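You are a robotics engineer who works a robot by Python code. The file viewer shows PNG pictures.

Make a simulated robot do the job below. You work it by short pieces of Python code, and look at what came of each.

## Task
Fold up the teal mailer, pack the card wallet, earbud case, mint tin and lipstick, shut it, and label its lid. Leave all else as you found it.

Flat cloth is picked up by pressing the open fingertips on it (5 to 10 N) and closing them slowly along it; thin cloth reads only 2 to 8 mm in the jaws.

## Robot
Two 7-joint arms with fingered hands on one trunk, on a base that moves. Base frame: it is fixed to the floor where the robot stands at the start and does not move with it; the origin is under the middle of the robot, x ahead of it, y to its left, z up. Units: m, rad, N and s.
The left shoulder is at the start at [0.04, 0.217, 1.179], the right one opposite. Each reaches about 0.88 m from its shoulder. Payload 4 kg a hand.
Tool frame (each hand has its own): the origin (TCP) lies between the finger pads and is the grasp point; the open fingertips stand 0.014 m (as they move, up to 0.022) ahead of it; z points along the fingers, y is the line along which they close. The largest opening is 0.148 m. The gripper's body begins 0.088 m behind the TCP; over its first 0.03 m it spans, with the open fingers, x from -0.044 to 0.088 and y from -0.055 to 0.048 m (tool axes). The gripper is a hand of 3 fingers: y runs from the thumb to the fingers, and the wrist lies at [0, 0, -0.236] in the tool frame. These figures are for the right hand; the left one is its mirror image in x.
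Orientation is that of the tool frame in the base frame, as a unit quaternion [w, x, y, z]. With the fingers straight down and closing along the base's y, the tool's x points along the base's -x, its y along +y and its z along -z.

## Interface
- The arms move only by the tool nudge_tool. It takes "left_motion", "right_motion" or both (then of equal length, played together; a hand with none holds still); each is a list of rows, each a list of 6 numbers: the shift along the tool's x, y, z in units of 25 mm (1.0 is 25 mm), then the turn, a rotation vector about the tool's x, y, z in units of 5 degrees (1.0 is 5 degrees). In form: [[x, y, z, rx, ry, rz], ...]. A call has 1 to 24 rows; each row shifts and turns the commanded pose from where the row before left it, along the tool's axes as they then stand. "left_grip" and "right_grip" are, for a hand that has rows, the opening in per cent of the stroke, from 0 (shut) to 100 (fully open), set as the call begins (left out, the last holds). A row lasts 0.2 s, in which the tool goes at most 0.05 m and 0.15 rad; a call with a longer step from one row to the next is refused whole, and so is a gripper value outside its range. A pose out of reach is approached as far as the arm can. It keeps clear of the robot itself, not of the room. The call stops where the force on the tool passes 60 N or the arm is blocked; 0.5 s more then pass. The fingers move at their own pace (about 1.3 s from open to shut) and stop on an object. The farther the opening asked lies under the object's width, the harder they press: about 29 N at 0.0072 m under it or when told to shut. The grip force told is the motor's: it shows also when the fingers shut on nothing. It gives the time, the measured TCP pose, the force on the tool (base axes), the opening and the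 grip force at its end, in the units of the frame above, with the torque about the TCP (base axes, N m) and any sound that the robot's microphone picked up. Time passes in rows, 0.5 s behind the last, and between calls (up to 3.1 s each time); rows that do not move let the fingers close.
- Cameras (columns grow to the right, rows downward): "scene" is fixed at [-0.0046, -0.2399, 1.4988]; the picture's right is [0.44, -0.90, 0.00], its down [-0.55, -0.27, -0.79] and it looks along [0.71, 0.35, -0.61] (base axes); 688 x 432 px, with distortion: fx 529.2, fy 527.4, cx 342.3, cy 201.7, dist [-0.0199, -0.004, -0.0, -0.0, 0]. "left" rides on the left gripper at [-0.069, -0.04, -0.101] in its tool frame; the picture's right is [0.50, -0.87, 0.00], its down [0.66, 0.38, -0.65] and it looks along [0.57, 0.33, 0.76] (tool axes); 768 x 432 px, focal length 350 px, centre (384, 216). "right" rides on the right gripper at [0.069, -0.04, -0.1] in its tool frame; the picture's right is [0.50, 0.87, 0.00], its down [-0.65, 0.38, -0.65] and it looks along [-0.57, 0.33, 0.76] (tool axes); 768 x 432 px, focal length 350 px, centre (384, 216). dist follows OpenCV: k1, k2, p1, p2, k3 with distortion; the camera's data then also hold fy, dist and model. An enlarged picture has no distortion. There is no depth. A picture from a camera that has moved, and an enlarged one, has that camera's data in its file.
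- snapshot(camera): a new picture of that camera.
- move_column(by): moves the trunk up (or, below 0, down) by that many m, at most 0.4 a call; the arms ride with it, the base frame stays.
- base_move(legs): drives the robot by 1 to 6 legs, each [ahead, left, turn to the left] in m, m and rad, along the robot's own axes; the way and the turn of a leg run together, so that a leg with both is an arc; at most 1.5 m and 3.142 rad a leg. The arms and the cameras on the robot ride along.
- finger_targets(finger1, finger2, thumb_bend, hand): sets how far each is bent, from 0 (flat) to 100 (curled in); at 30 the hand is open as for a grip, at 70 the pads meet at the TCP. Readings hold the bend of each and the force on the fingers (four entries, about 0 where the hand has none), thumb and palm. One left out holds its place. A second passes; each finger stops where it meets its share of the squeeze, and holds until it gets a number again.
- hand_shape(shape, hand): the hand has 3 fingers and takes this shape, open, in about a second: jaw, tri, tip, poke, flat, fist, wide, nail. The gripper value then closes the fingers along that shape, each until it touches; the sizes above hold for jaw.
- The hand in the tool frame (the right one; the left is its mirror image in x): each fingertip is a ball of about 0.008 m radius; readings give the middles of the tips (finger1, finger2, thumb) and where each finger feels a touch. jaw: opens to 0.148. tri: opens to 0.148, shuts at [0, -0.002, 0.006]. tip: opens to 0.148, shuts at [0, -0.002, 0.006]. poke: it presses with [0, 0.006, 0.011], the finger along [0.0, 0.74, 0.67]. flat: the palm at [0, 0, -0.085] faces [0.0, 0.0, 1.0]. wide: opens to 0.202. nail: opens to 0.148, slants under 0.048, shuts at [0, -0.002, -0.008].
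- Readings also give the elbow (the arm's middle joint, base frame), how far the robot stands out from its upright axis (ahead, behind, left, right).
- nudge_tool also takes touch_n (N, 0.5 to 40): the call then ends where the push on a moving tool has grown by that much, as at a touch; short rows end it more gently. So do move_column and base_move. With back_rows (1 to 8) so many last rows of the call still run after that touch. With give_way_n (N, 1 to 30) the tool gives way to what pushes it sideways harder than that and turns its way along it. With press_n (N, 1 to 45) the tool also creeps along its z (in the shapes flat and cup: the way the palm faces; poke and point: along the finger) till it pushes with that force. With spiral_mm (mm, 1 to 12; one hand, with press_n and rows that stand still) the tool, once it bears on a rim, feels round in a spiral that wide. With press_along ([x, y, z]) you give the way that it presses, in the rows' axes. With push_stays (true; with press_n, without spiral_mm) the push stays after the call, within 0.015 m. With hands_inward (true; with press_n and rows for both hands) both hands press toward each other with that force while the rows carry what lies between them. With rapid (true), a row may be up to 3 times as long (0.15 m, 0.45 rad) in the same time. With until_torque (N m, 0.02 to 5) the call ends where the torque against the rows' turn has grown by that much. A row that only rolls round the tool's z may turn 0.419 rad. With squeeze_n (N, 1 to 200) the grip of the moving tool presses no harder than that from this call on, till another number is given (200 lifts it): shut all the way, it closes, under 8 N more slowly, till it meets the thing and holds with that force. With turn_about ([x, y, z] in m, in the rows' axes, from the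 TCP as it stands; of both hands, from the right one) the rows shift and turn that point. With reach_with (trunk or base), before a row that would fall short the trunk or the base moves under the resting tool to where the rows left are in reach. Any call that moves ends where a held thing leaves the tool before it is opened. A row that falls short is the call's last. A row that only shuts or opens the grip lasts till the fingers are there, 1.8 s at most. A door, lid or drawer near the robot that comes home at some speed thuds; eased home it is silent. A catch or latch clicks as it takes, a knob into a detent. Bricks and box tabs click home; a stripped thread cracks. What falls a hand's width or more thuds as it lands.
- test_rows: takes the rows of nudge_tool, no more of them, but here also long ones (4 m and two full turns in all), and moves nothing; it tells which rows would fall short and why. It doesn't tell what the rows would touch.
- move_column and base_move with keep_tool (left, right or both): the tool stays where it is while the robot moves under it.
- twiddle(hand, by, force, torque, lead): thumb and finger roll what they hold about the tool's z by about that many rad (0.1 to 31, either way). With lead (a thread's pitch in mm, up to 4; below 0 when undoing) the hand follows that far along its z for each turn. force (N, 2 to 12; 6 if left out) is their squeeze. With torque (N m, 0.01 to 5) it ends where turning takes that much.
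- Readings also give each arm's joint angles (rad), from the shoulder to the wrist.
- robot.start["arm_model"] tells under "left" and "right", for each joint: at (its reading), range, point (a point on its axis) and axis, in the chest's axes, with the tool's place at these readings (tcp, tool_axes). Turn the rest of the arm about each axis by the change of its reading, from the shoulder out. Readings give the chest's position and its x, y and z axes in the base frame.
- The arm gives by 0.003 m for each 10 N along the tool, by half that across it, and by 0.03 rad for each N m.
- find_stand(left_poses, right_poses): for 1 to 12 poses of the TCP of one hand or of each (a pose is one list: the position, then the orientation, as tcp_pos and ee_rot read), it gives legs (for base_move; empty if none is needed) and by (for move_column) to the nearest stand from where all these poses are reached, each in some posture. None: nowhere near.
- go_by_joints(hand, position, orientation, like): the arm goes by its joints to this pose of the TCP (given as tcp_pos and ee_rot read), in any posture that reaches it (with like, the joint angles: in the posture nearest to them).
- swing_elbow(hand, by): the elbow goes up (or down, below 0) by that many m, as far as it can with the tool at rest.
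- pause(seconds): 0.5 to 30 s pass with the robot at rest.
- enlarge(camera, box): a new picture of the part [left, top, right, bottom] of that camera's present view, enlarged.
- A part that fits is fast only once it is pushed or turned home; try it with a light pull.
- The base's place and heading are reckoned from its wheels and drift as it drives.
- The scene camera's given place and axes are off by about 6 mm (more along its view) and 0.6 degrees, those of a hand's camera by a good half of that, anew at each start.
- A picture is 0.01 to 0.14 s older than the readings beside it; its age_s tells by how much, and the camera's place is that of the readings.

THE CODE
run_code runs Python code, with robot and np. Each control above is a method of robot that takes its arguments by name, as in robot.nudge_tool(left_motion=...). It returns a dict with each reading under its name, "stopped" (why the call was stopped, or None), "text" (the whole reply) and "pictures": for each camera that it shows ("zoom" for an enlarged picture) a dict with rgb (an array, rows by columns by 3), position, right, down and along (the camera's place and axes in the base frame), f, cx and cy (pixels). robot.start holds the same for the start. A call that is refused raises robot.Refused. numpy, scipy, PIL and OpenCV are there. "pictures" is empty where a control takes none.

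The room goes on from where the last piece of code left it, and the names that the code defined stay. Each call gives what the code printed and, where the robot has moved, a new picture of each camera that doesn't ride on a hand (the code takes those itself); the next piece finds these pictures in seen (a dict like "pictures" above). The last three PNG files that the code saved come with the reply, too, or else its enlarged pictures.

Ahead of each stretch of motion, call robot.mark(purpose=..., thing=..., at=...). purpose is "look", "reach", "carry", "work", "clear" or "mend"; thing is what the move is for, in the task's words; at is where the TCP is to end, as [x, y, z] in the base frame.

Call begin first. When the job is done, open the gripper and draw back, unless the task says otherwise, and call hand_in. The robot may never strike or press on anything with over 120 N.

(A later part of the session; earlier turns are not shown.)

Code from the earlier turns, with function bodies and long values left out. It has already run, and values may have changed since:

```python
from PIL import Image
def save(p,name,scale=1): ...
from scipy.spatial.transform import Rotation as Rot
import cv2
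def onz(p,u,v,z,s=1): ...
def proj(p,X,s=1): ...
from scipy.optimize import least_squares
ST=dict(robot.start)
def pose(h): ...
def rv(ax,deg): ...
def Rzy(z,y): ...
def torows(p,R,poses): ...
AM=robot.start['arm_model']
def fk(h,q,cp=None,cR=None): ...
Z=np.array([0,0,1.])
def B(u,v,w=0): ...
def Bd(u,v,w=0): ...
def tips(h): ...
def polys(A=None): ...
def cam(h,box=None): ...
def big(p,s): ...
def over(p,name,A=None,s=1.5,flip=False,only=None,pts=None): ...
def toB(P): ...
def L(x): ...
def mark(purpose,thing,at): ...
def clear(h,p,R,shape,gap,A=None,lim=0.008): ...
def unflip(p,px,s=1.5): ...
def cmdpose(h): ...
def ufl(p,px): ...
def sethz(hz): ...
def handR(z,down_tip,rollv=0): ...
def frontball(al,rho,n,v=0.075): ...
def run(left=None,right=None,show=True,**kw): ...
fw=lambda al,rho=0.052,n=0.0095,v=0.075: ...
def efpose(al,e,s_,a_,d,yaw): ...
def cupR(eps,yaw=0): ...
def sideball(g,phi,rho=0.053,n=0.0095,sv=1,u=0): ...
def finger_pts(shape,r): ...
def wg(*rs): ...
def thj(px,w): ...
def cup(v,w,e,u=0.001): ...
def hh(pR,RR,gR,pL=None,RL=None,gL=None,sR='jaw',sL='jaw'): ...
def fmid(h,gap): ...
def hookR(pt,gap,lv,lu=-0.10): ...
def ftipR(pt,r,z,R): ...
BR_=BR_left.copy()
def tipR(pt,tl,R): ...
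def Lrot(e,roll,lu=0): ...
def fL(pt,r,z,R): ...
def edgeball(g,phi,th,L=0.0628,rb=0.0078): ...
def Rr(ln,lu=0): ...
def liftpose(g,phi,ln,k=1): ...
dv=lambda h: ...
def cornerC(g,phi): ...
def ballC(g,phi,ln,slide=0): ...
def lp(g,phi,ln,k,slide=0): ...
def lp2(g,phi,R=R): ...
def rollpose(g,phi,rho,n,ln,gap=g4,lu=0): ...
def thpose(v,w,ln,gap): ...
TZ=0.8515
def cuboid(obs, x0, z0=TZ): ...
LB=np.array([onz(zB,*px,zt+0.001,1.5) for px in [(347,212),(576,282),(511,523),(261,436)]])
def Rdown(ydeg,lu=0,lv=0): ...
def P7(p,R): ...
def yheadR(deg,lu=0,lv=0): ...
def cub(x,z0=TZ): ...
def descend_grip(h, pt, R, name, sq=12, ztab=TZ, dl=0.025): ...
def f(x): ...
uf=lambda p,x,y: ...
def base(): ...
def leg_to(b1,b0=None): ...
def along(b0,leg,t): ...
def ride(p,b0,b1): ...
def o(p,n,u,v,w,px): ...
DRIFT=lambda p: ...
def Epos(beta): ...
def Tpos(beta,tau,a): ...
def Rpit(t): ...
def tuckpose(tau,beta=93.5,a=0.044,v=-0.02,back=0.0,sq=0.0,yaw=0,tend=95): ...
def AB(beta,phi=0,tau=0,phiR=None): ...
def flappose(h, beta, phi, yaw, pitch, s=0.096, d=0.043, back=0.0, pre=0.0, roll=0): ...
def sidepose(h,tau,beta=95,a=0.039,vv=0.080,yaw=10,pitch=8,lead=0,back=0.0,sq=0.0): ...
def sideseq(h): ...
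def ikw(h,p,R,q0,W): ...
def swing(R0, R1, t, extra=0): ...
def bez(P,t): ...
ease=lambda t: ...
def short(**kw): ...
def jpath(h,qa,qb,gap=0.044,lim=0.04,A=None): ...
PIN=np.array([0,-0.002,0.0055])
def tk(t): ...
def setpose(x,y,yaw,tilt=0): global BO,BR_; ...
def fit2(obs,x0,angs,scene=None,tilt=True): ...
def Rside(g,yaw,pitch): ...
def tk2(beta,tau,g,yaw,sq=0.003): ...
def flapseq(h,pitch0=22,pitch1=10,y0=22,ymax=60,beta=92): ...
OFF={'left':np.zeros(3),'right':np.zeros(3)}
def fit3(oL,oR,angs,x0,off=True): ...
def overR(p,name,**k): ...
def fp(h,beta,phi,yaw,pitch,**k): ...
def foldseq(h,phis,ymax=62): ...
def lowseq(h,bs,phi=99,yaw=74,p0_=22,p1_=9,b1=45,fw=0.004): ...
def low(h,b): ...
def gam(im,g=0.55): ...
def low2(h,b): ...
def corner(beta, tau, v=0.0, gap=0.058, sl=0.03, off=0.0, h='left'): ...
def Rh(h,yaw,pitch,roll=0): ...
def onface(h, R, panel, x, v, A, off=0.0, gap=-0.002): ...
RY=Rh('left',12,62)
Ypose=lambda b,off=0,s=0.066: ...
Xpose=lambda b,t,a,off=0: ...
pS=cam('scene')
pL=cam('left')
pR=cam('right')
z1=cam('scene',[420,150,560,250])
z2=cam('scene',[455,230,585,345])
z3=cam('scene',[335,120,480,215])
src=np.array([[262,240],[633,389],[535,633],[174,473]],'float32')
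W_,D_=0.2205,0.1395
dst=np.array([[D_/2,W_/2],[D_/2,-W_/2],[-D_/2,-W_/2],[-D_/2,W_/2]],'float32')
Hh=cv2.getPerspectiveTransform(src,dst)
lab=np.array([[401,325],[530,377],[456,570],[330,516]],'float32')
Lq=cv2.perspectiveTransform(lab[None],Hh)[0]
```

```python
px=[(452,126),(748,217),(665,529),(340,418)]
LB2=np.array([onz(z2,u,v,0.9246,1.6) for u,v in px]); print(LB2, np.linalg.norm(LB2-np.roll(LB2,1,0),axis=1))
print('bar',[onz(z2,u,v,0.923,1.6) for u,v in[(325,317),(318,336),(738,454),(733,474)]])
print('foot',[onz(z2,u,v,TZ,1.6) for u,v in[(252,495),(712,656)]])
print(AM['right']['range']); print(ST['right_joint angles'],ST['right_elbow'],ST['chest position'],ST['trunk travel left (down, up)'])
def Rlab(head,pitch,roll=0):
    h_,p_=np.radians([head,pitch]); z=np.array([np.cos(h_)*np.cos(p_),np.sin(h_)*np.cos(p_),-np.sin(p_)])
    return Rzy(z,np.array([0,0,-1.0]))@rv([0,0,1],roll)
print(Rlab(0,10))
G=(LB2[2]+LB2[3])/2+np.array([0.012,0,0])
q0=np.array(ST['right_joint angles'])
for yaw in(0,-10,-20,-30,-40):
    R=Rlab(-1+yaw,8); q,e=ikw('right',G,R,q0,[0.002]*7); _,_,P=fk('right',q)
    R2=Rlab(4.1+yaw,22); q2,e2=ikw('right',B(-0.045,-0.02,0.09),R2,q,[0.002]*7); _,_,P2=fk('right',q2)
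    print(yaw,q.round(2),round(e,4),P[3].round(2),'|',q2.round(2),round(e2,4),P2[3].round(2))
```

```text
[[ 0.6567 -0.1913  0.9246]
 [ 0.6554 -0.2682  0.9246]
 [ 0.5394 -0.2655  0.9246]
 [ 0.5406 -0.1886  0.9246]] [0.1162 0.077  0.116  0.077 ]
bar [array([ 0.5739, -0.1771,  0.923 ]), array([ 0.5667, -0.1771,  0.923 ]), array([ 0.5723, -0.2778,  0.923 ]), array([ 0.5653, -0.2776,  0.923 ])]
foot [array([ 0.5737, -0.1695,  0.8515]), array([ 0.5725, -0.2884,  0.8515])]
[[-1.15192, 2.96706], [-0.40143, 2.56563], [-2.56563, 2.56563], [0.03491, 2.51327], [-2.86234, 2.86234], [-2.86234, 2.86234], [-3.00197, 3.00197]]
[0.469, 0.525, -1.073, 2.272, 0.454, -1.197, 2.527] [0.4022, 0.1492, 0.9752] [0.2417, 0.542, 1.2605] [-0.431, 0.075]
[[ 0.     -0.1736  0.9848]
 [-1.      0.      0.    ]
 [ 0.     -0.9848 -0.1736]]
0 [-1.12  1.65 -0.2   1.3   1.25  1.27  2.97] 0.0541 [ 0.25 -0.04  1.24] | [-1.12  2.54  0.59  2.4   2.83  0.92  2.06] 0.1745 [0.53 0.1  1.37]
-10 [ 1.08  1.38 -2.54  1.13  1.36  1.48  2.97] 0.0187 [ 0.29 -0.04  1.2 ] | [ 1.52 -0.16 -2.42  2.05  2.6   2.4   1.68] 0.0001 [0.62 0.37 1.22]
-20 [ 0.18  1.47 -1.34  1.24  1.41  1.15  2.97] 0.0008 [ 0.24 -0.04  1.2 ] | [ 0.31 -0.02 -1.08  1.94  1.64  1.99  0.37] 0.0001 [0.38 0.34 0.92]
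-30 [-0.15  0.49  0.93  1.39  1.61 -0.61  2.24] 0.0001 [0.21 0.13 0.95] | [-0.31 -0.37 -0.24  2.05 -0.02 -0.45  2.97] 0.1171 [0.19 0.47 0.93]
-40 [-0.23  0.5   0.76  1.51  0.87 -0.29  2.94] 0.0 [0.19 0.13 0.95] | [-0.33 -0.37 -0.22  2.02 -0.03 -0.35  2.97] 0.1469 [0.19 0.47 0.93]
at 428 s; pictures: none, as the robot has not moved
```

```python
rgR=np.array(AM['right']['range']); rng=np.random.default_rng(1)
def iks(h,p,R,cp=None,cR=None,n=14,near=None):
    rg=np.array(AM[h]['range']); mid=rg.mean(1); half=(rg[:,1]-rg[:,0])/2; out=[]
    for k in range(n):
        q0=rg[:,0]+(rg[:,1]-rg[:,0])*rng.uniform(0.1,0.9,7)
        if k==0 and near is not None: q0=np.clip(near,rg[:,0]+0.04,rg[:,1]-0.04)
        def f(q,w):
            a,b,_=fk(h,q,cp,cR); return np.r_[a-p,0.2*Rot.from_matrix(b@R.T).as_rotvec(),w*((q-mid)/half)**3]
        s=least_squares(f,q0,args=(0.01,),bounds=(rg[:,0]+0.03,rg[:,1]-0.03),xtol=1e-4,ftol=1e-5,max_nfev=60)
        s=least_squares(f,s.x,args=(0.0005,),bounds=(rg[:,0]+0.03,rg[:,1]-0.03),xtol=1e-4,ftol=1e-5,max_nfev=20)
        if np.linalg.norm(s.fun[:6])<0.002 and not any(np.abs(s.x-o_).max()<0.5 for o_ in out): out.append(s.x)
    return out
import time; t0=time.time()
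for roll in(0,180):
  for yaw in(0,-15,-30):
    print('roll',roll,'yaw',yaw)
    for nm,p,R in(('disp',G,Rlab(-1+yaw,8,roll)),('lid',B(-0.045,-0.02,0.09),Rlab(4.1+yaw,25,roll))):
        for q in iks('right',p,R,n=8,near=q0): print('   ',nm,q.round(2),'E',fk('right',q)[2][3].round(2))
print(time.time()-t0)
```

```text
roll 0 yaw 0
    disp [ 0.21  1.31 -1.3   0.67 -1.68 -1.4   1.14] E [ 0.26 -0.02  1.14]
    disp [-0.08  0.88  0.71  0.67 -1.3   1.35 -2.14] E [0.23 0.03 1.04]
    disp [ 0.68  0.81  2.18  0.67  2.6   2.19 -2.75] E [0.36 0.03 1.07]
    lid [ 0.39  0.2  -1.1   2.14  2.12  1.76  0.39] E [0.4  0.26 0.93]
    lid [ 0.45  0.23 -1.17  2.14  0.11 -1.81 -1.57] E [0.42 0.25 0.94]
roll 0 yaw -15
    disp [-0.21  0.67  0.85  1.13 -1.38  0.87 -1.69] E [0.2  0.08 0.99]
    disp [ 0.83  0.61  2.15  1.13  2.67  2.18 -2.69] E [0.43 0.08 1.06]
    disp [ 0.02  1.45 -1.14  1.13 -1.31 -1.15  0.61] E [ 0.24 -0.04  1.19]
    disp [ 2.87  1.72  2.38  1.13 -1.42 -1.07  0.59] E [ 0.22 -0.03  1.18]
    lid [ 0.35  0.03 -1.08  2.01 -0.06 -1.99 -1.5 ] E [0.39 0.33 0.92]
roll 0 yaw -30
    disp [ 0.13  0.35  1.24  1.39  1.48 -1.03  2.23] E [0.29 0.17 0.93]
    disp [2.83 1.68 2.41 1.39 1.68 1.08 2.7 ] E [ 0.22 -0.04  1.2 ]
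    disp [ 0.02  1.48 -1.12  1.39 -0.83 -1.14  0.18] E [ 0.24 -0.04  1.2 ]
    disp [-0.33  0.64  0.7   1.39 -1.46  0.29 -1.16] E [0.16 0.1  0.99]
    disp [-0.59  0.95  0.34  1.39 -1.66 -0.3  -0.21] E [0.14 0.03 1.08]
    lid [ 0.31 -0.15 -1.03  1.84  1.46  2.15  0.3 ] E [0.39 0.39 0.93]
    lid [ 0.32 -0.14 -1.03  1.84 -0.17 -2.16 -1.33] E [0.39 0.39 0.93]
    lid [ 1.47 -0.23 -2.25  1.84  1.74 -2.59  0.54] E [0.61 0.4  1.21]
roll 180 yaw 0
    disp [-0.14  0.94  0.51  0.67 -0.99  1.26  0.96] E [0.22 0.02 1.06]
    disp [ 0.2   1.31 -1.29  0.67 -1.69 -1.4  -2.  ] E [ 0.26 -0.02  1.14]
    disp [ 0.01  1.28 -0.9   0.67  0.47  1.32  0.42] E [ 0.24 -0.02  1.14]
    lid [ 0.31  0.16 -1.01  2.14  0.01 -1.69  1.35] E [0.38 0.28 0.92]
    lid [ 0.82  0.3  -1.59  2.14  2.13  2.07 -2.4 ] E [0.51 0.22 1.02]
roll 180 yaw -15
    disp [-0.24  0.7   0.8   1.13 -1.27  0.81  1.43] E [0.19 0.08 1.  ]
    disp [-0.02  1.44 -1.1   1.13  1.2   1.14 -0.01] E [ 0.23 -0.04  1.19]
    disp [ 0.15  0.51  1.31  1.13  1.75 -1.4  -1.01] E [0.29 0.11 0.96]
    disp [ 0.11  1.45 -1.26  1.13 -1.28 -1.16 -2.53] E [ 0.24 -0.04  1.19]
    lid [ 0.28 -0.01 -1.01  2.01 -0.14 -1.9   1.53] E [0.38 0.34 0.92]
    lid [ 0.47  0.09 -1.22  2.01  1.76  2.16 -2.77] E [0.43 0.3  0.94]
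roll 180 yaw -30
    disp [-0.45  0.77  0.54  1.39 -0.32  0.09  1.15] E [0.14 0.07 1.02]
    disp [ 0.    1.48 -1.1   1.39  1.69  1.14 -0.44] E [ 0.24 -0.04  1.2 ]
    disp [ 0.01  0.4   1.11  1.39  1.53 -0.86 -0.9 ] E [0.26 0.16 0.94]
    disp [1.12 0.59 2.38 1.39 2.54 2.06 0.28] E [0.49 0.08 1.12]
    disp [ 0.34  1.49 -1.48  1.39 -0.79 -1.18 -2.93] E [ 0.24 -0.04  1.21]
    lid [ 0.28 -0.16 -0.99  1.84 -0.24 -2.09  1.74] E [0.38 0.4  0.92]
    lid [ 0.28 -0.17 -0.99  1.84  1.47  2.09 -2.83] E [0.38 0.4  0.92]
18.72785711288452
at 428 s; pictures: none, as the robot has not moved
```

```python
pl,Rl=cmdpose('left'); pr,Rr=cmdpose('right')
print(pl,Ypose(18.5)[0],Ypose(10)[0],Ypose(0)[0])
bs=[18,16.5,14,11,8,5.5,3,1.2,0]
d0=pl-Ypose(18.5)[0]
Lp=[(Ypose(b)[0]+d0*[1,1,0.0+b/18.5],RY) for b in bs]
Rp=[]
Pb=[pr,pr+Bd(-0.02,-0.006,0.0),pr+Bd(-0.026,-0.045,0.004)]
for t in np.linspace(0,1,len(bs)+1)[1:]:
    Rp.append((bez(Pb,t),Rr))
print(short(left_motion=torows(pl,Rl,Lp),right_motion=torows(pr,Rr,Rp)))
for b,(p,R) in zip(bs,Rp): print(b,toB(p).round(3),clear('right',p-OFF['right'],R,'jaw',0.0,A=AB(b,90,90+b),lim=0.012))
print(clear('left',Lp[-1][0],RY,'jaw',0.0,A=AB(0,90,90),lim=0.006))
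```

```text
[0.7665 0.542  0.9559] [0.7665 0.5419 0.9557] [0.7626 0.5417 0.9468] [0.7596 0.5414 0.9361]
ok
18 [-0.083 -0.007  0.087] ['front/f2.tip 7', 'lid/f1.tip 8', 'tuck/f1.tip0 4']
16.5 [-0.087 -0.01   0.087] ['front/f2.tip0 8', 'lid/f1.tip 10', 'tuck/f1.tip0 6']
14 [-0.091 -0.013  0.087] ['front/f2.tip0 9', 'lid/f1.tip0 10', 'tuck/f1.tip0 8']
11 [-0.094 -0.017  0.088] ['front/f2.tip0 11', 'lid/f1.tip0 11', 'tuck/f1.tip0 10']
8 [-0.097 -0.022  0.088] []
5.5 [-0.099 -0.028  0.089] []
3 [-0.102 -0.035  0.089] []
1.2 [-0.103 -0.042  0.09 ] []
0 [-0.105 -0.051  0.091] []
['lid/f2.tip0 -1']
at 428 s; pictures: scene
```

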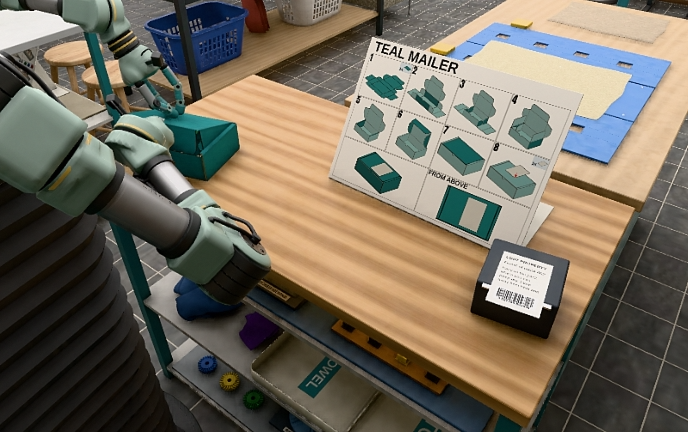

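```python
mark('work','lid of the teal mailer',Lp[-1][0])
r=run(left=Lp,right=Rp,touch_n=16)
pL=cam('left'); over(pL,'l.png',flip=True,A=AB(0,90,90))
pR=cam('right'); overR(pR,'r.png',A=AB(0,90,90))
zb=cam('scene',[120,90,260,190]); save(zb,'z1.png',1.5)
print(toB(pose('left')[0]))
```

```text
t 430.9 stopped: None
  left [0.7592 0.5415 0.9377] F [0.2, -0.2, 4.2] T [0.04, -0.03, 0.02] gap 0.0001 gf 11.9 ff [0.0, 0.0, 0.1, 0.0, 0.0, 0.0]
  right [0.6571 0.4765 0.9451] F [0.7, -0.1, 0.1] T [0.02, 0.01, -0.01] gap 0.0 gf 11.7 ff [0.1, 0.1, 0.0, 0.0, 0.0, 0.0]
  | left joints allow a turn about the tool's z of: [4.887, -1.222]
  | right joints allow a turn about the tool's z of: [1.222, -6.283]
[0.0032 0.0068 0.0832]
at 431 s; pictures: scene, l.png, r.png, z1.png
```

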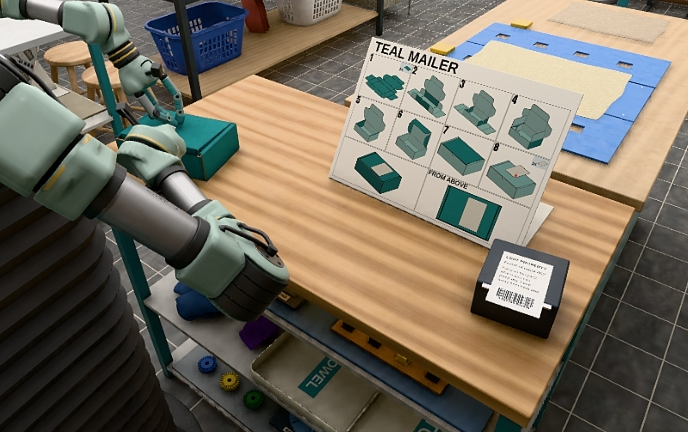

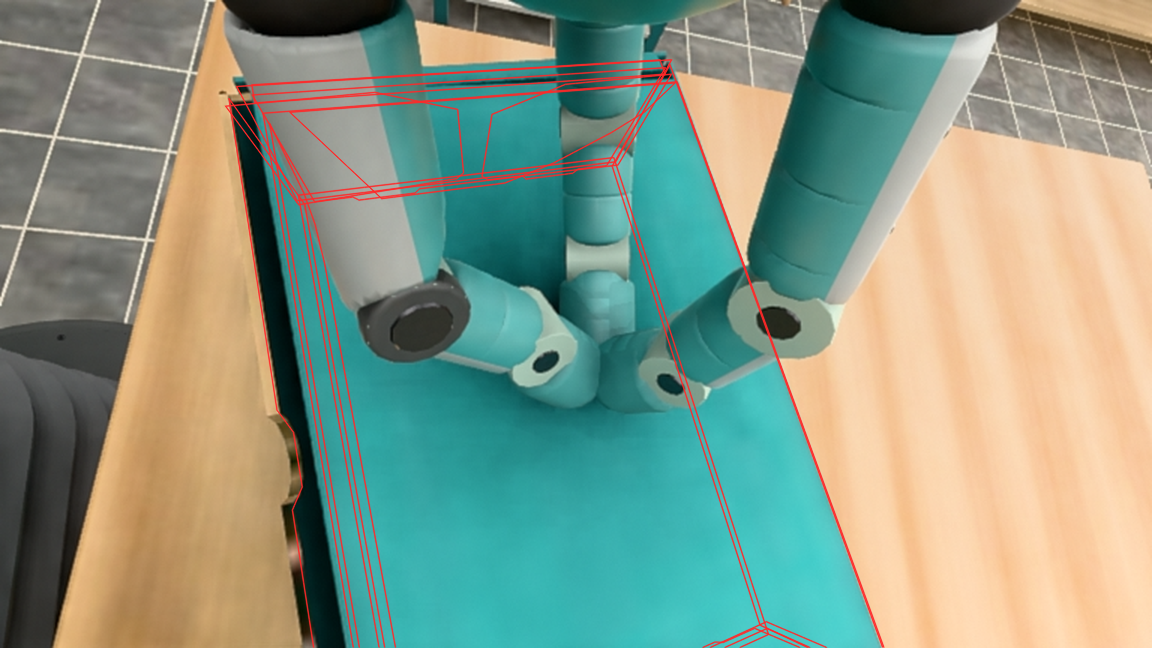

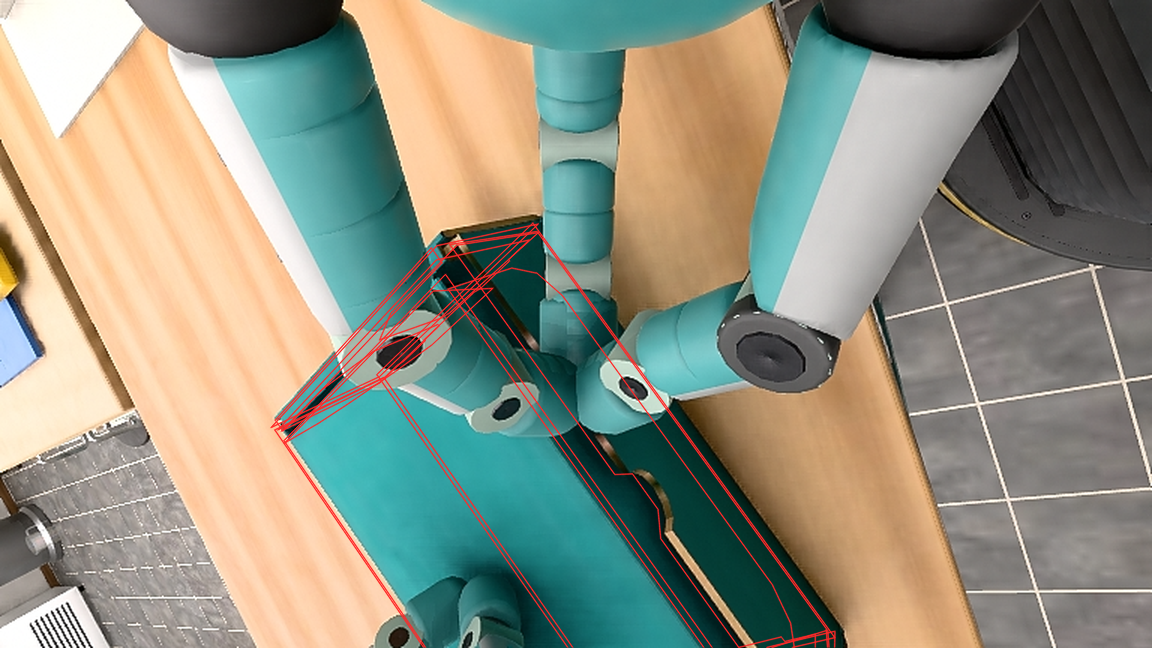

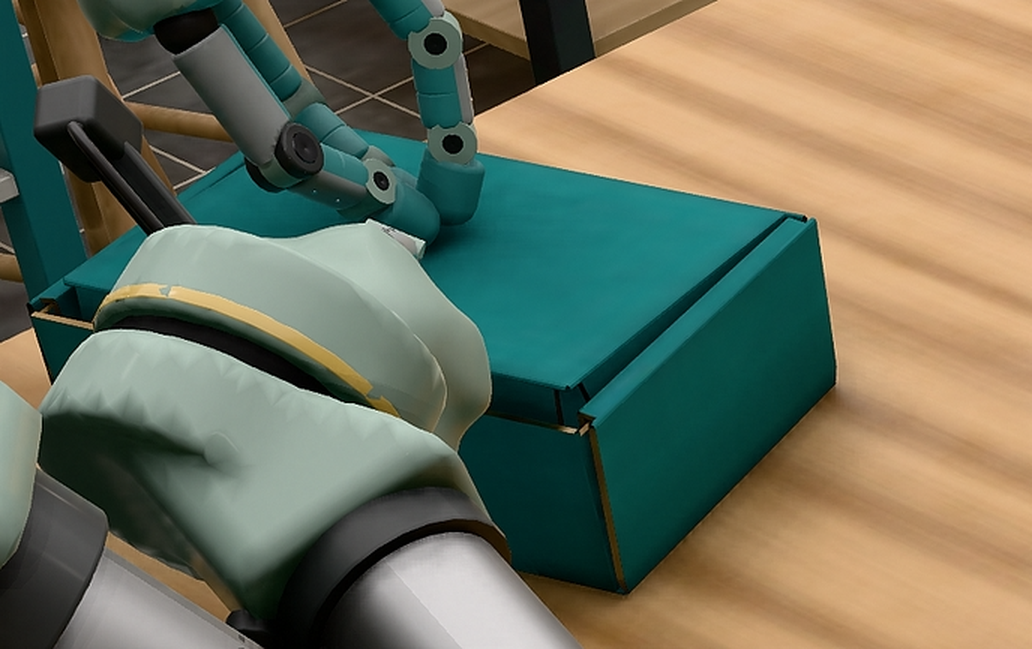

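```python
pl,Rl=cmdpose('left')
Lp=[(pl+Bd(0,0,-d),Rl) for d in(0.002,0.004,0.0055,0.007)]
mark('work','lid of the teal mailer',Lp[-1][0])
r=run(left=Lp,touch_n=9)
print(toB(pose('left')[0]))
pL=cam('left'); over(pL,'l.png',flip=True,A=AB(0,90,90),only=[])
pR=cam('right'); overR(pR,'r.png',A=AB(0,90,90),only=[])
zb=cam('scene',[120,90,260,190]); save(zb,'z1.png',1.5)
```

```text
t 432.1 stopped: None
  left [0.7578 0.5395 0.9313] F [0.6, 1.2, 5.6] T [0.01, 0.0, -0.02] gap 0.0001 gf 11.8 ff [0.0, 0.1, 0.0, 0.0, 0.1, 0.0]
  right [0.6574 0.4764 0.945 ] F [0.4, -0.5, 0.0] T [0.02, -0.01, 0.03] gap 0.0 gf 12.0 ff [0.0, 0.1, 0.1, 0.0, 0.0, 0.0]
  | left joints allow a turn about the tool's z of: [4.712, -1.222]
[0.0016 0.005  0.0768]
at 432 s; pictures: scene, l.png, r.png, z1.png
```

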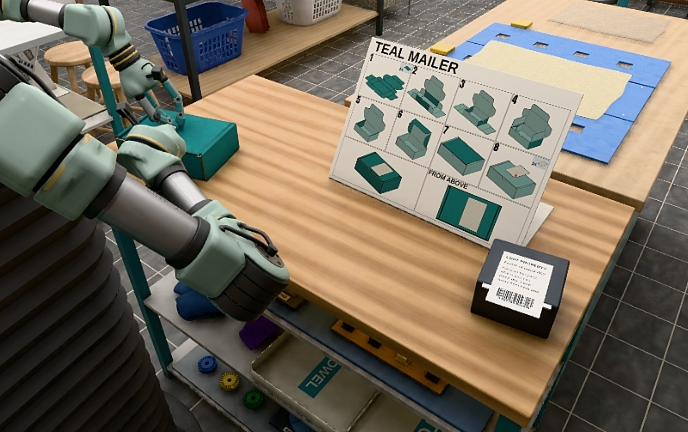

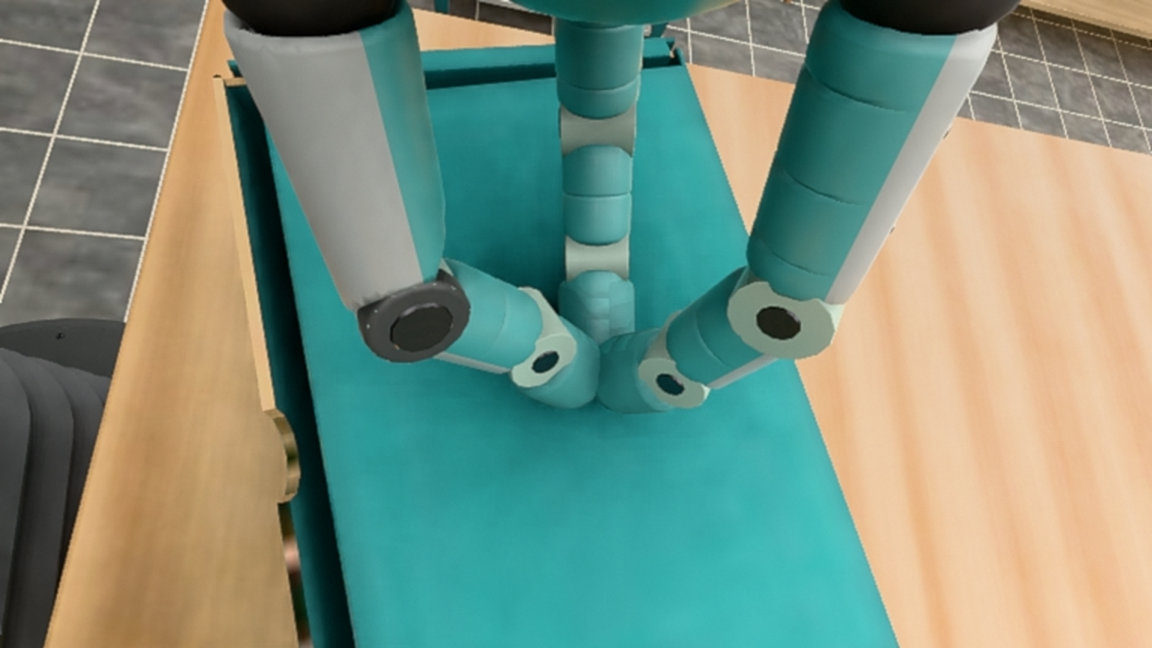

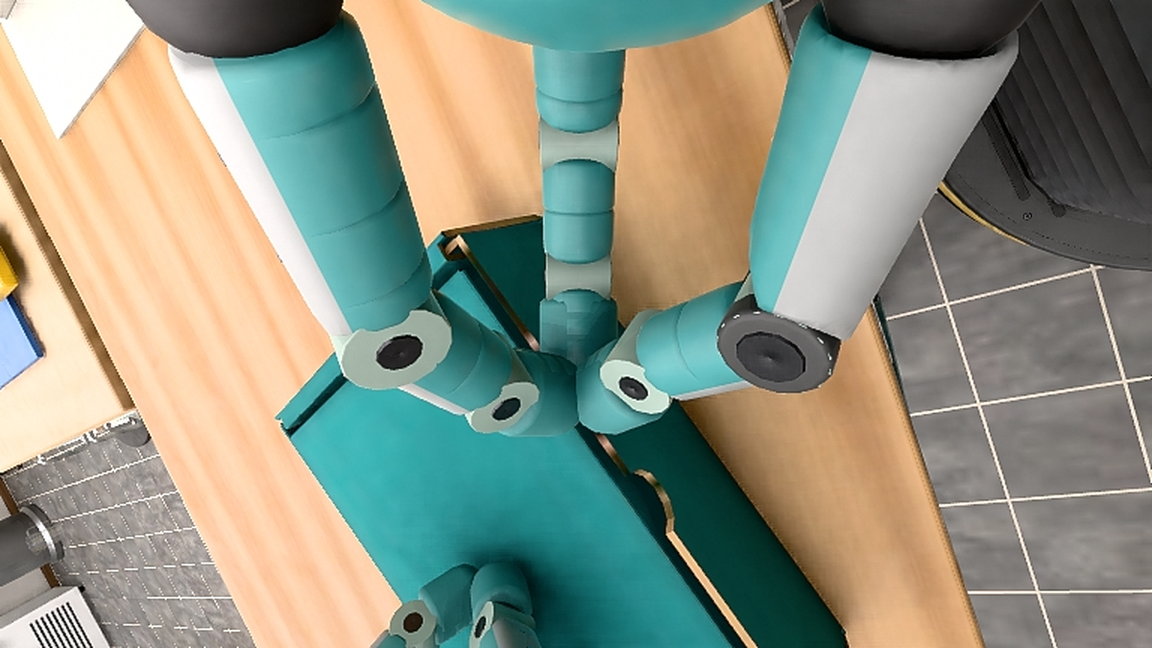

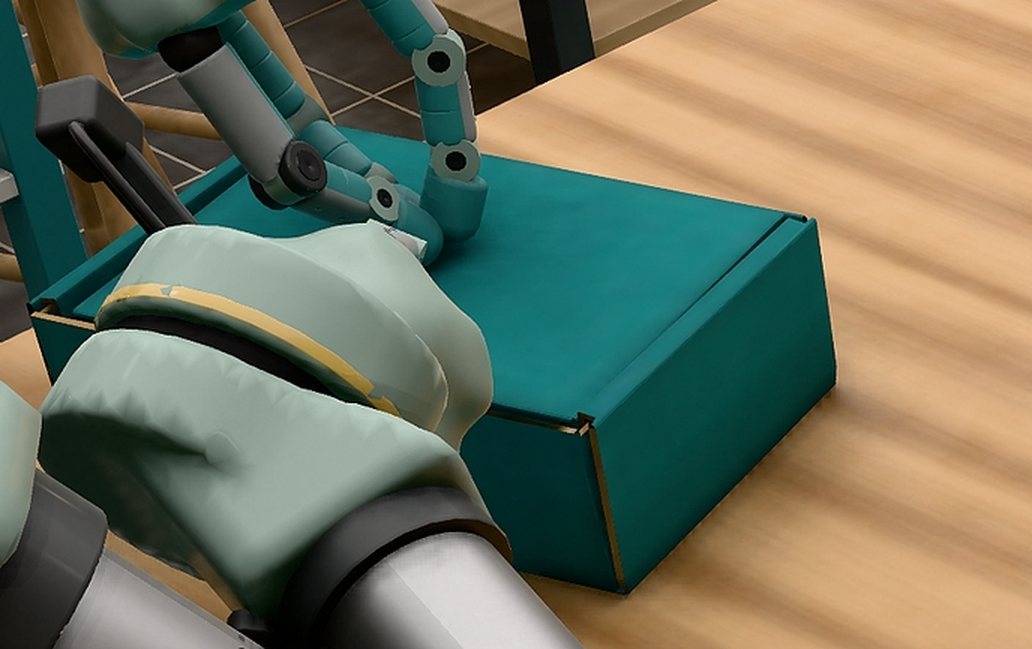

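```python
HL=np.degrees(np.arctan2(*((LB2[0]+LB2[1]-LB2[2]-LB2[3])[[1,0]]))); print('label heading',HL)
def Rgrip(yaw,pitch,head=None):
    # label frame pitched about its own cross axis, hand yawed within the label's plane, thumb under
    head=HL if head is None else head
    return rv(Z,head)@rv([0,1,0],pitch)@rv(Z,yaw)@np.array([[0,1,0],[0,0,1],[1,0,0]],float).T
print(Rgrip(0,0).round(2), np.linalg.det(Rgrip(0,0)))
YW=-10
eL=np.array([np.cos(np.radians(HL)),np.sin(np.radians(HL)),0])
PG=(LB2[2]+LB2[3])/2+eL*0.012
RG=Rgrip(YW,8)
TG=PG-RG@PIN
pre=TG-RG[:,2]*0.045+[0,0,0.003]
pr,Rr=cmdpose('right')
Pb=[pr,pr+np.array([-0.03,-0.2,0.03]),pre+np.array([-0.03,0.2,0.035]),pre]
N=24
ts=np.linspace(0,1,N+1)[1:]
sm=lambda t: 0.5*t+0.5*(3*t*t-2*t**3)
Rp=[(bez(Pb,sm(t)),swing(Rr,RG,sm(t))) for t in ts]; print(swing.ro,swing.an)
rows=torows(pr,Rr,Rp); print(np.abs(np.linalg.norm(np.array(rows)[:,:3],axis=1)).max()*0.025,np.linalg.norm(np.array(rows)[:,3:],axis=1).max()*np.radians(5))
print(robot.test_rows(right_motion=rows)['text'])
q=np.array(ST['right_joint angles'])
for p,R in Rp[1::2]:
    q,e=ikw('right',p,R,q,[0.004]*7); print(p.round(3),q.round(2),round(e,4),fk('right',q)[2][3].round(2),clear('right',p,R,'jaw',0.04,A=AB(0,90,90),lim=0.025))
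```

```text
label heading -1.3351050942993303
[[ 0.02  0.    1.  ]
 [ 1.    0.   -0.02]
 [ 0.    1.    0.  ]] 1.0000000000000002
-75.01174292447158 50.929245987749326
0.04032306009800914 0.08229936489607491
every row is in reach
right fingertips at the last pose, as now bent (base frame): [[0.509, -0.213, 0.938], [0.506, -0.224, 0.938], [0.506, -0.218, 0.929]]
[0.65  0.445 0.95 ] [ 0.4   0.77 -1.03  2.4   0.4  -1.08  2.49] 0.0 [0.36 0.08 1.01] []
[0.64  0.4   0.955] [ 0.34  0.9  -1.    2.45  0.3  -1.01  2.46] 0.0 [0.33 0.04 1.03] []
[0.624 0.344 0.959] [ 0.23  1.08 -0.94  2.48  0.12 -0.89  2.47] 0.0001 [0.29 0.01 1.08] []
[0.604 0.279 0.963] [ 0.04  1.29 -0.85  2.47 -0.22 -0.75  2.62] 0.0002 [ 0.25 -0.02  1.14] []
[0.581 0.206 0.965] [-0.56  1.47 -0.39  2.41 -0.7  -0.71  2.97] 0.001 [ 0.22 -0.04  1.2 ] []
[0.557 0.129 0.965] [-1.12  1.12  0.4   2.28 -0.88 -0.24  2.69] 0.0003 [0.1  0.   1.17] []
[0.534 0.053 0.963] [-1.03  0.85  0.59  2.11 -0.98  0.16  2.39] 0.0002 [0.05 0.06 1.12] []
[ 0.517 -0.02   0.959] [-0.92  0.72  0.71  1.91 -0.99  0.44  2.09] 0.0002 [0.04 0.09 1.08] []
[ 0.505 -0.086  0.954] [-0.8   0.69  0.78  1.7  -0.99  0.62  1.82] 0.0001 [0.06 0.09 1.06] []
[ 0.5   -0.141  0.948] [-0.68  0.7   0.81  1.49 -0.99  0.74  1.6 ] 0.0001 [0.08 0.09 1.04] []
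[ 0.5   -0.186  0.942] [-0.56  0.73  0.82  1.31 -1.    0.83  1.4 ] 0.0001 [0.11 0.08 1.03] []
[ 0.503 -0.217  0.937] [-0.46  0.76  0.81  1.15 -1.01  0.89  1.25] 0.0001 [0.14 0.07 1.03] []
at 432 s; pictures: scene
```

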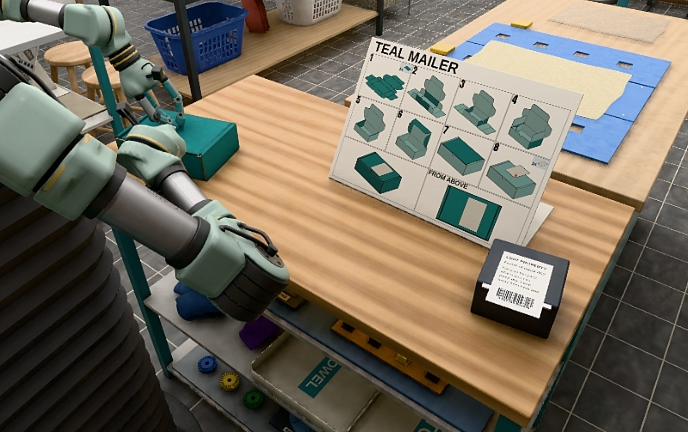

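```python
WL=0.066
LT=np.array([B(0.058,0.0185,WL),B(0.058,-0.0585,WL),B(-0.058,-0.0585,WL),B(-0.058,0.0185,WL)])
pl0,Rl0=pose('left')
def vcam(pic,p0,R0,p,R):
    D=R@R0.T; v=dict(pic); v['position']=p+D@(np.array(pic['position'])-p0)
    for k in('right','down','along'): v[k]=D@np.array(pic[k])
    return v
print(toB(pL['position']), BR_.T@pL['along'])
for (u,v,w,pit) in[(0.03,0.035,0.115,62),(0.03,0.03,0.125,62),(0.03,0.04,0.13,55),(0.035,0.035,0.115,50),(0.035,0.035,0.115,45),(0.02,0.02,0.14,55)]:
    R=Rh('left',12,pit); vc=vcam(pL,pl0,Rl0,B(u,v,w),R)
    print((u,v,w,pit),(np.array([767,431])-proj(vc,LT)).round(0).tolist())
# scene view of the target
print(proj(pS,LT).round(0))
```

```text
[-0.0388 -0.0145  0.2009] [ 0.2963  0.2078 -0.9323]
(0.03, 0.035, 0.115, 62) [[425.0, 276.0], [470.0, 435.0], [203.0, 548.0], [178.0, 339.0]]
(0.03, 0.03, 0.125, 62) [[416.0, 269.0], [458.0, 418.0], [207.0, 519.0], [183.0, 327.0]]
(0.03, 0.04, 0.13, 55) [[410.0, 275.0], [442.0, 414.0], [211.0, 508.0], [183.0, 333.0]]
(0.035, 0.035, 0.115, 50) [[405.0, 260.0], [434.0, 404.0], [188.0, 504.0], [155.0, 320.0]]
(0.035, 0.035, 0.115, 45) [[401.0, 253.0], [424.0, 390.0], [186.0, 485.0], [150.0, 311.0]]
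(0.02, 0.02, 0.14, 55) [[412.0, 239.0], [441.0, 367.0], [230.0, 442.0], [204.0, 284.0]]
[[191. 114.]
 [220. 120.]
 [190. 145.]
 [160. 138.]]
at 432 s; pictures: none, as the robot has not moved
```

```python
pl,Rl=cmdpose('left'); HOV=B(0.028,0.025,0.13)
Lp=[(pl,Rl)]*15+[(bez([pl,pl+[0,0,0.012],pl+[0,0,0.04],HOV],t),Rl) for t in np.linspace(0,1,10)[1:]]
print(short(left_motion=torows(pl,Rl,Lp),right_motion=rows))
mark('reach','label',pre)
r=run(left=Lp,right=Rp,right_grip=27)
print(ST['right_joint angles'],ST['right_elbow'],ST['chest position'])
pL=cam('left'); over(pL,'l.png',flip=True,A=AB(0,90,90),only=['lid'],pts=LT)
pR=cam('right'); overR(pR,'r.png',A=AB(0,90,90),only=[])
zb=cam('scene',[120,90,260,190]); save(zb,'z1.png',1.5)
```

```text
ok
t 439.5 stopped: None
  left [0.7827 0.5616 0.9835] F [0.2, 0.4, 0.1] T [0.02, 0.01, -0.03] gap 0.0001 gf 11.7 ff [0.1, 0.0, 0.0, 0.0, 0.1, 0.1]
  right [ 0.5028 -0.2181  0.9361] F [0.5, -0.6, 0.1] T [0.03, 0.04, -0.02] gap 0.0399 gf 0.1 ff [0.1, 0.0, 0.0, 0.0, 0.1, 0.0]
  | left joints allow a turn about the tool's z of: [4.887, -1.92]
  | right joints allow a turn about the tool's z of: [2.967, -4.363]
[-0.452, 0.735, 0.846, 1.161, -1.059, 0.915, 1.276] [0.1396, 0.072, 1.0208] [0.2418, 0.5411, 1.2597]
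at 439 s; pictures: scene, l.png, r.png, z1.png
```

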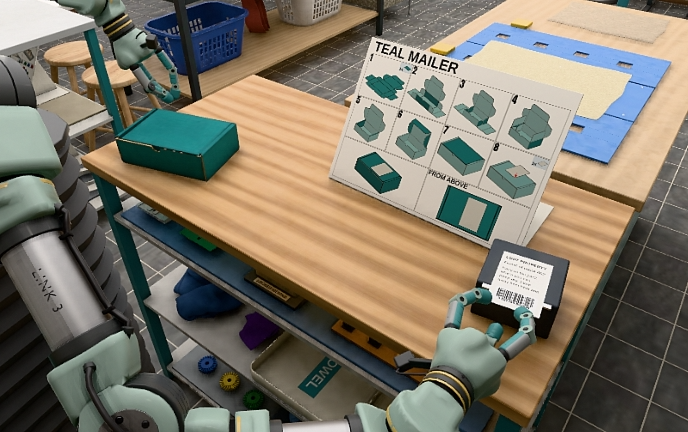

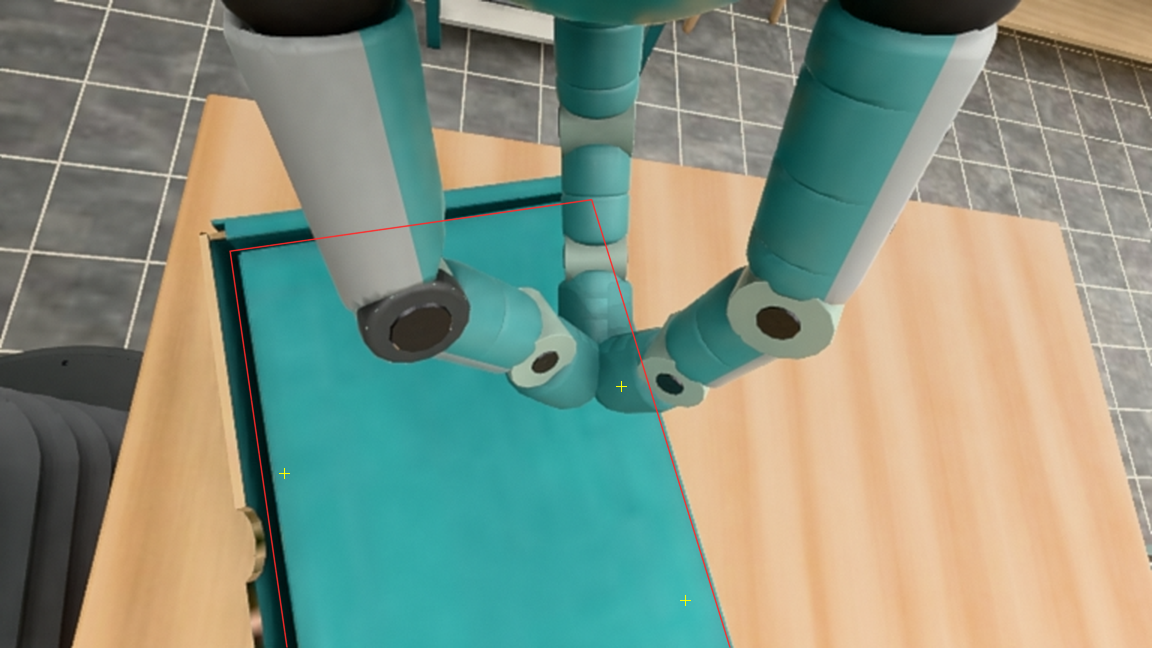

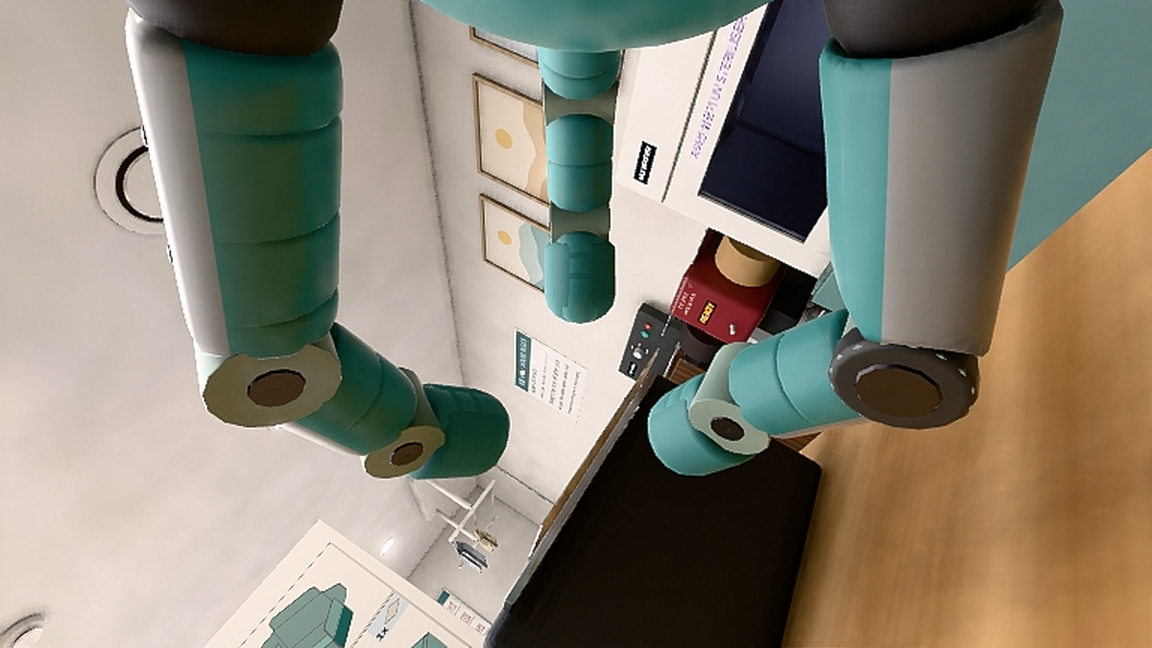

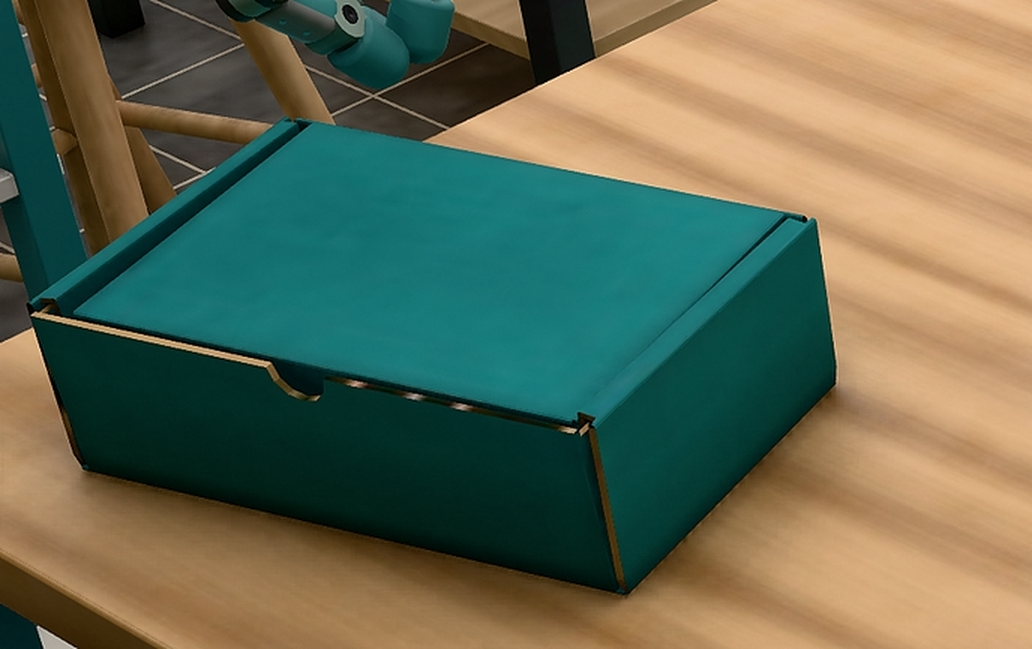

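```python
def marks(p,pts,name,s=1.5,flip=False,poly=None,r=None):
    im=big(p,s)
    if poly is not None:
        P=np.array(poly)
        for a,b in zip(P,np.roll(P,-1,0)):
            Q=a+(b-a)*np.linspace(0,1,12)[:,None]
            cv2.polylines(im,[np.round(proj(p,Q,s)*16).astype('int32')],False,(255,40,40),1,cv2.LINE_AA,4)
    for P,u in zip(pts,proj(p,np.array(pts),s)):
        cv2.drawMarker(im,(int(round(u[0])),int(round(u[1]))),(255,255,0),cv2.MARKER_CROSS,10,1)
        if r: cv2.circle(im,(int(round(u[0])),int(round(u[1]))),int(r*p['f']*s/((P-p['position'])@p['along'])),(255,255,0),1,cv2.LINE_AA)
    if flip: im=im[::-1,::-1]
    Image.fromarray(np.ascontiguousarray(im)).save(name)
zs=cam('scene',[440,245,585,360]); marks(zs,tips('right'),'z1.png',1.6,poly=LB2,r=0.008)
zr=cam('right',[270,10,470,230]); marks(zr,LB2,'r.png',1.6,flip=True,poly=LB2)
marks(zr,tips('right'),'r2.png',1.6,flip=True,r=0.008)
print(zr['rgb'].shape)
```

```text
(432, 768, 3)
at 439 s; pictures: z1.png, r.png, r2.png
```

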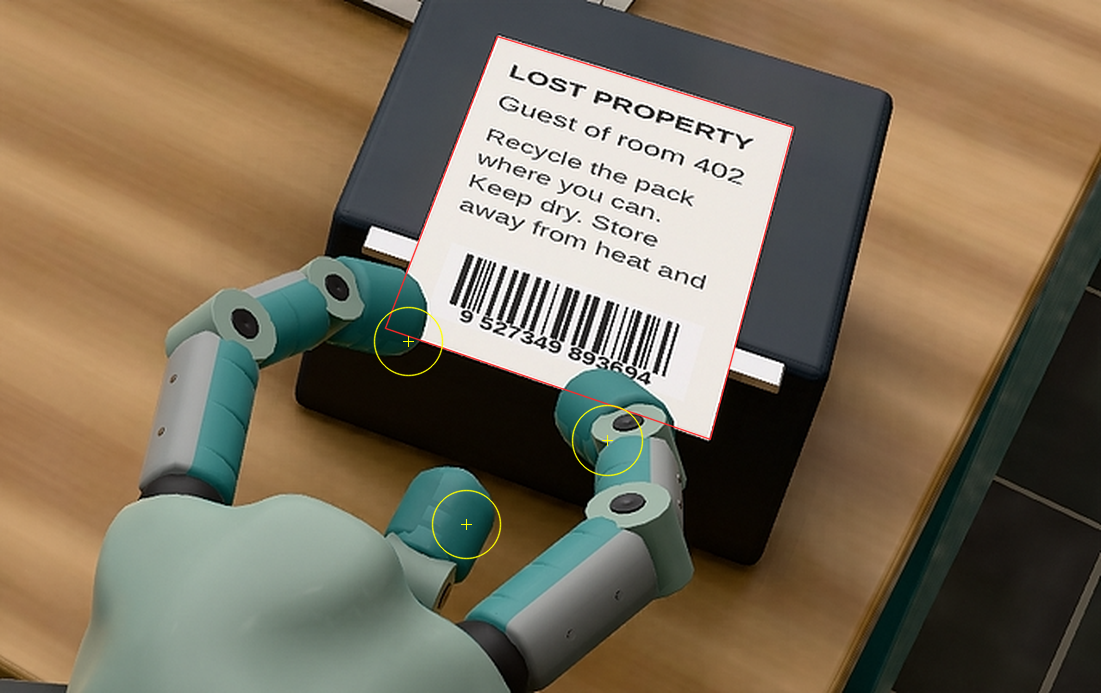

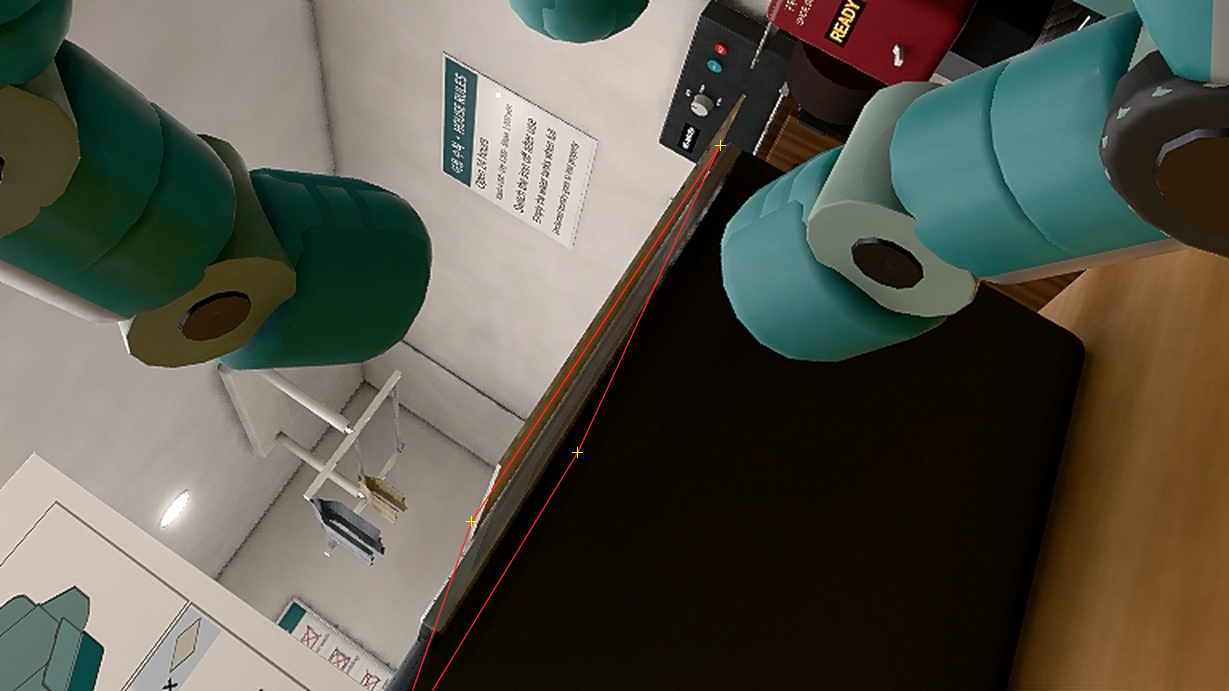

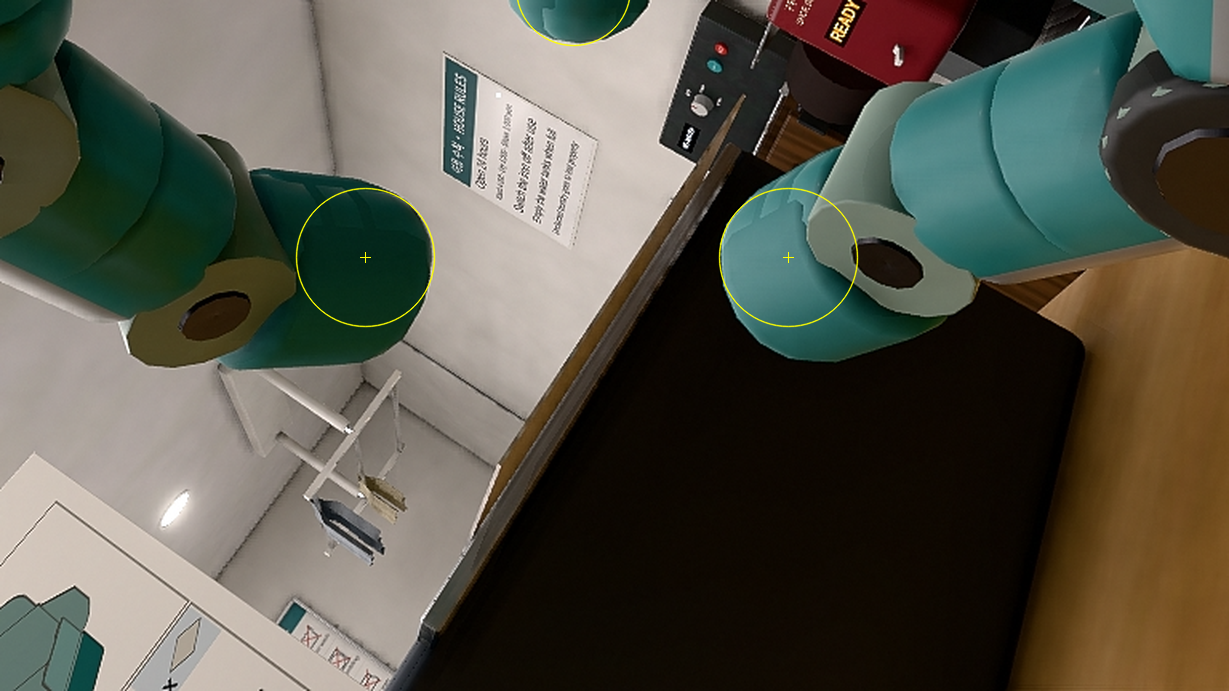

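```python
from scipy.optimize import least_squares
uL=unflip(zr,(498,466),1.6); uR=unflip(zr,(743,95),1.6)
bL=unflip(zr,(421,625),1.6)
def corners(x):
    c=np.array(x[:3]); e=rv(Z,HL)@np.array([0,0.0385,0]); return c+e,c-e
def f(x):
    a,b=corners(x); return np.r_[proj(zr,np.array([a]),1.6)[0]-uL,proj(zr,np.array([b]),1.6)[0]-uR]
s=least_squares(f,(LB2[2]+LB2[3])/2,x_scale=0.001); print(s.x,s.fun,s.x-(LB2[2]+LB2[3])/2)
# scene camera: bias from the fingertips
T=tips('right'); print(T)
obs=np.array([[600,404],[387,313],[446,502]])
for t_,o_ in zip(T,obs): print(proj(zs,np.array([t_]),1.6)[0].round(0),o_, (onz(zs,*o_,t_[2],1.6)-t_).round(4))
```

```text
[ 0.5308 -0.2304  0.9247] [ 0.6506  0.4336 -0.92   -0.6132] [-0.0092 -0.0033  0.0001]
[[ 0.5157 -0.1958  0.9488]
 [ 0.505  -0.2428  0.9498]
 [ 0.505  -0.2191  0.9073]]
[408. 341.] [600 404] [ 0.0001 -0.0438  0.    ]
[607. 440.] [387 313] [0.0162 0.0533 0.    ]
[466. 524.] [446 502] [0.0043 0.0055 0.    ]
at 439 s; pictures: none, as the robot has not moved
```

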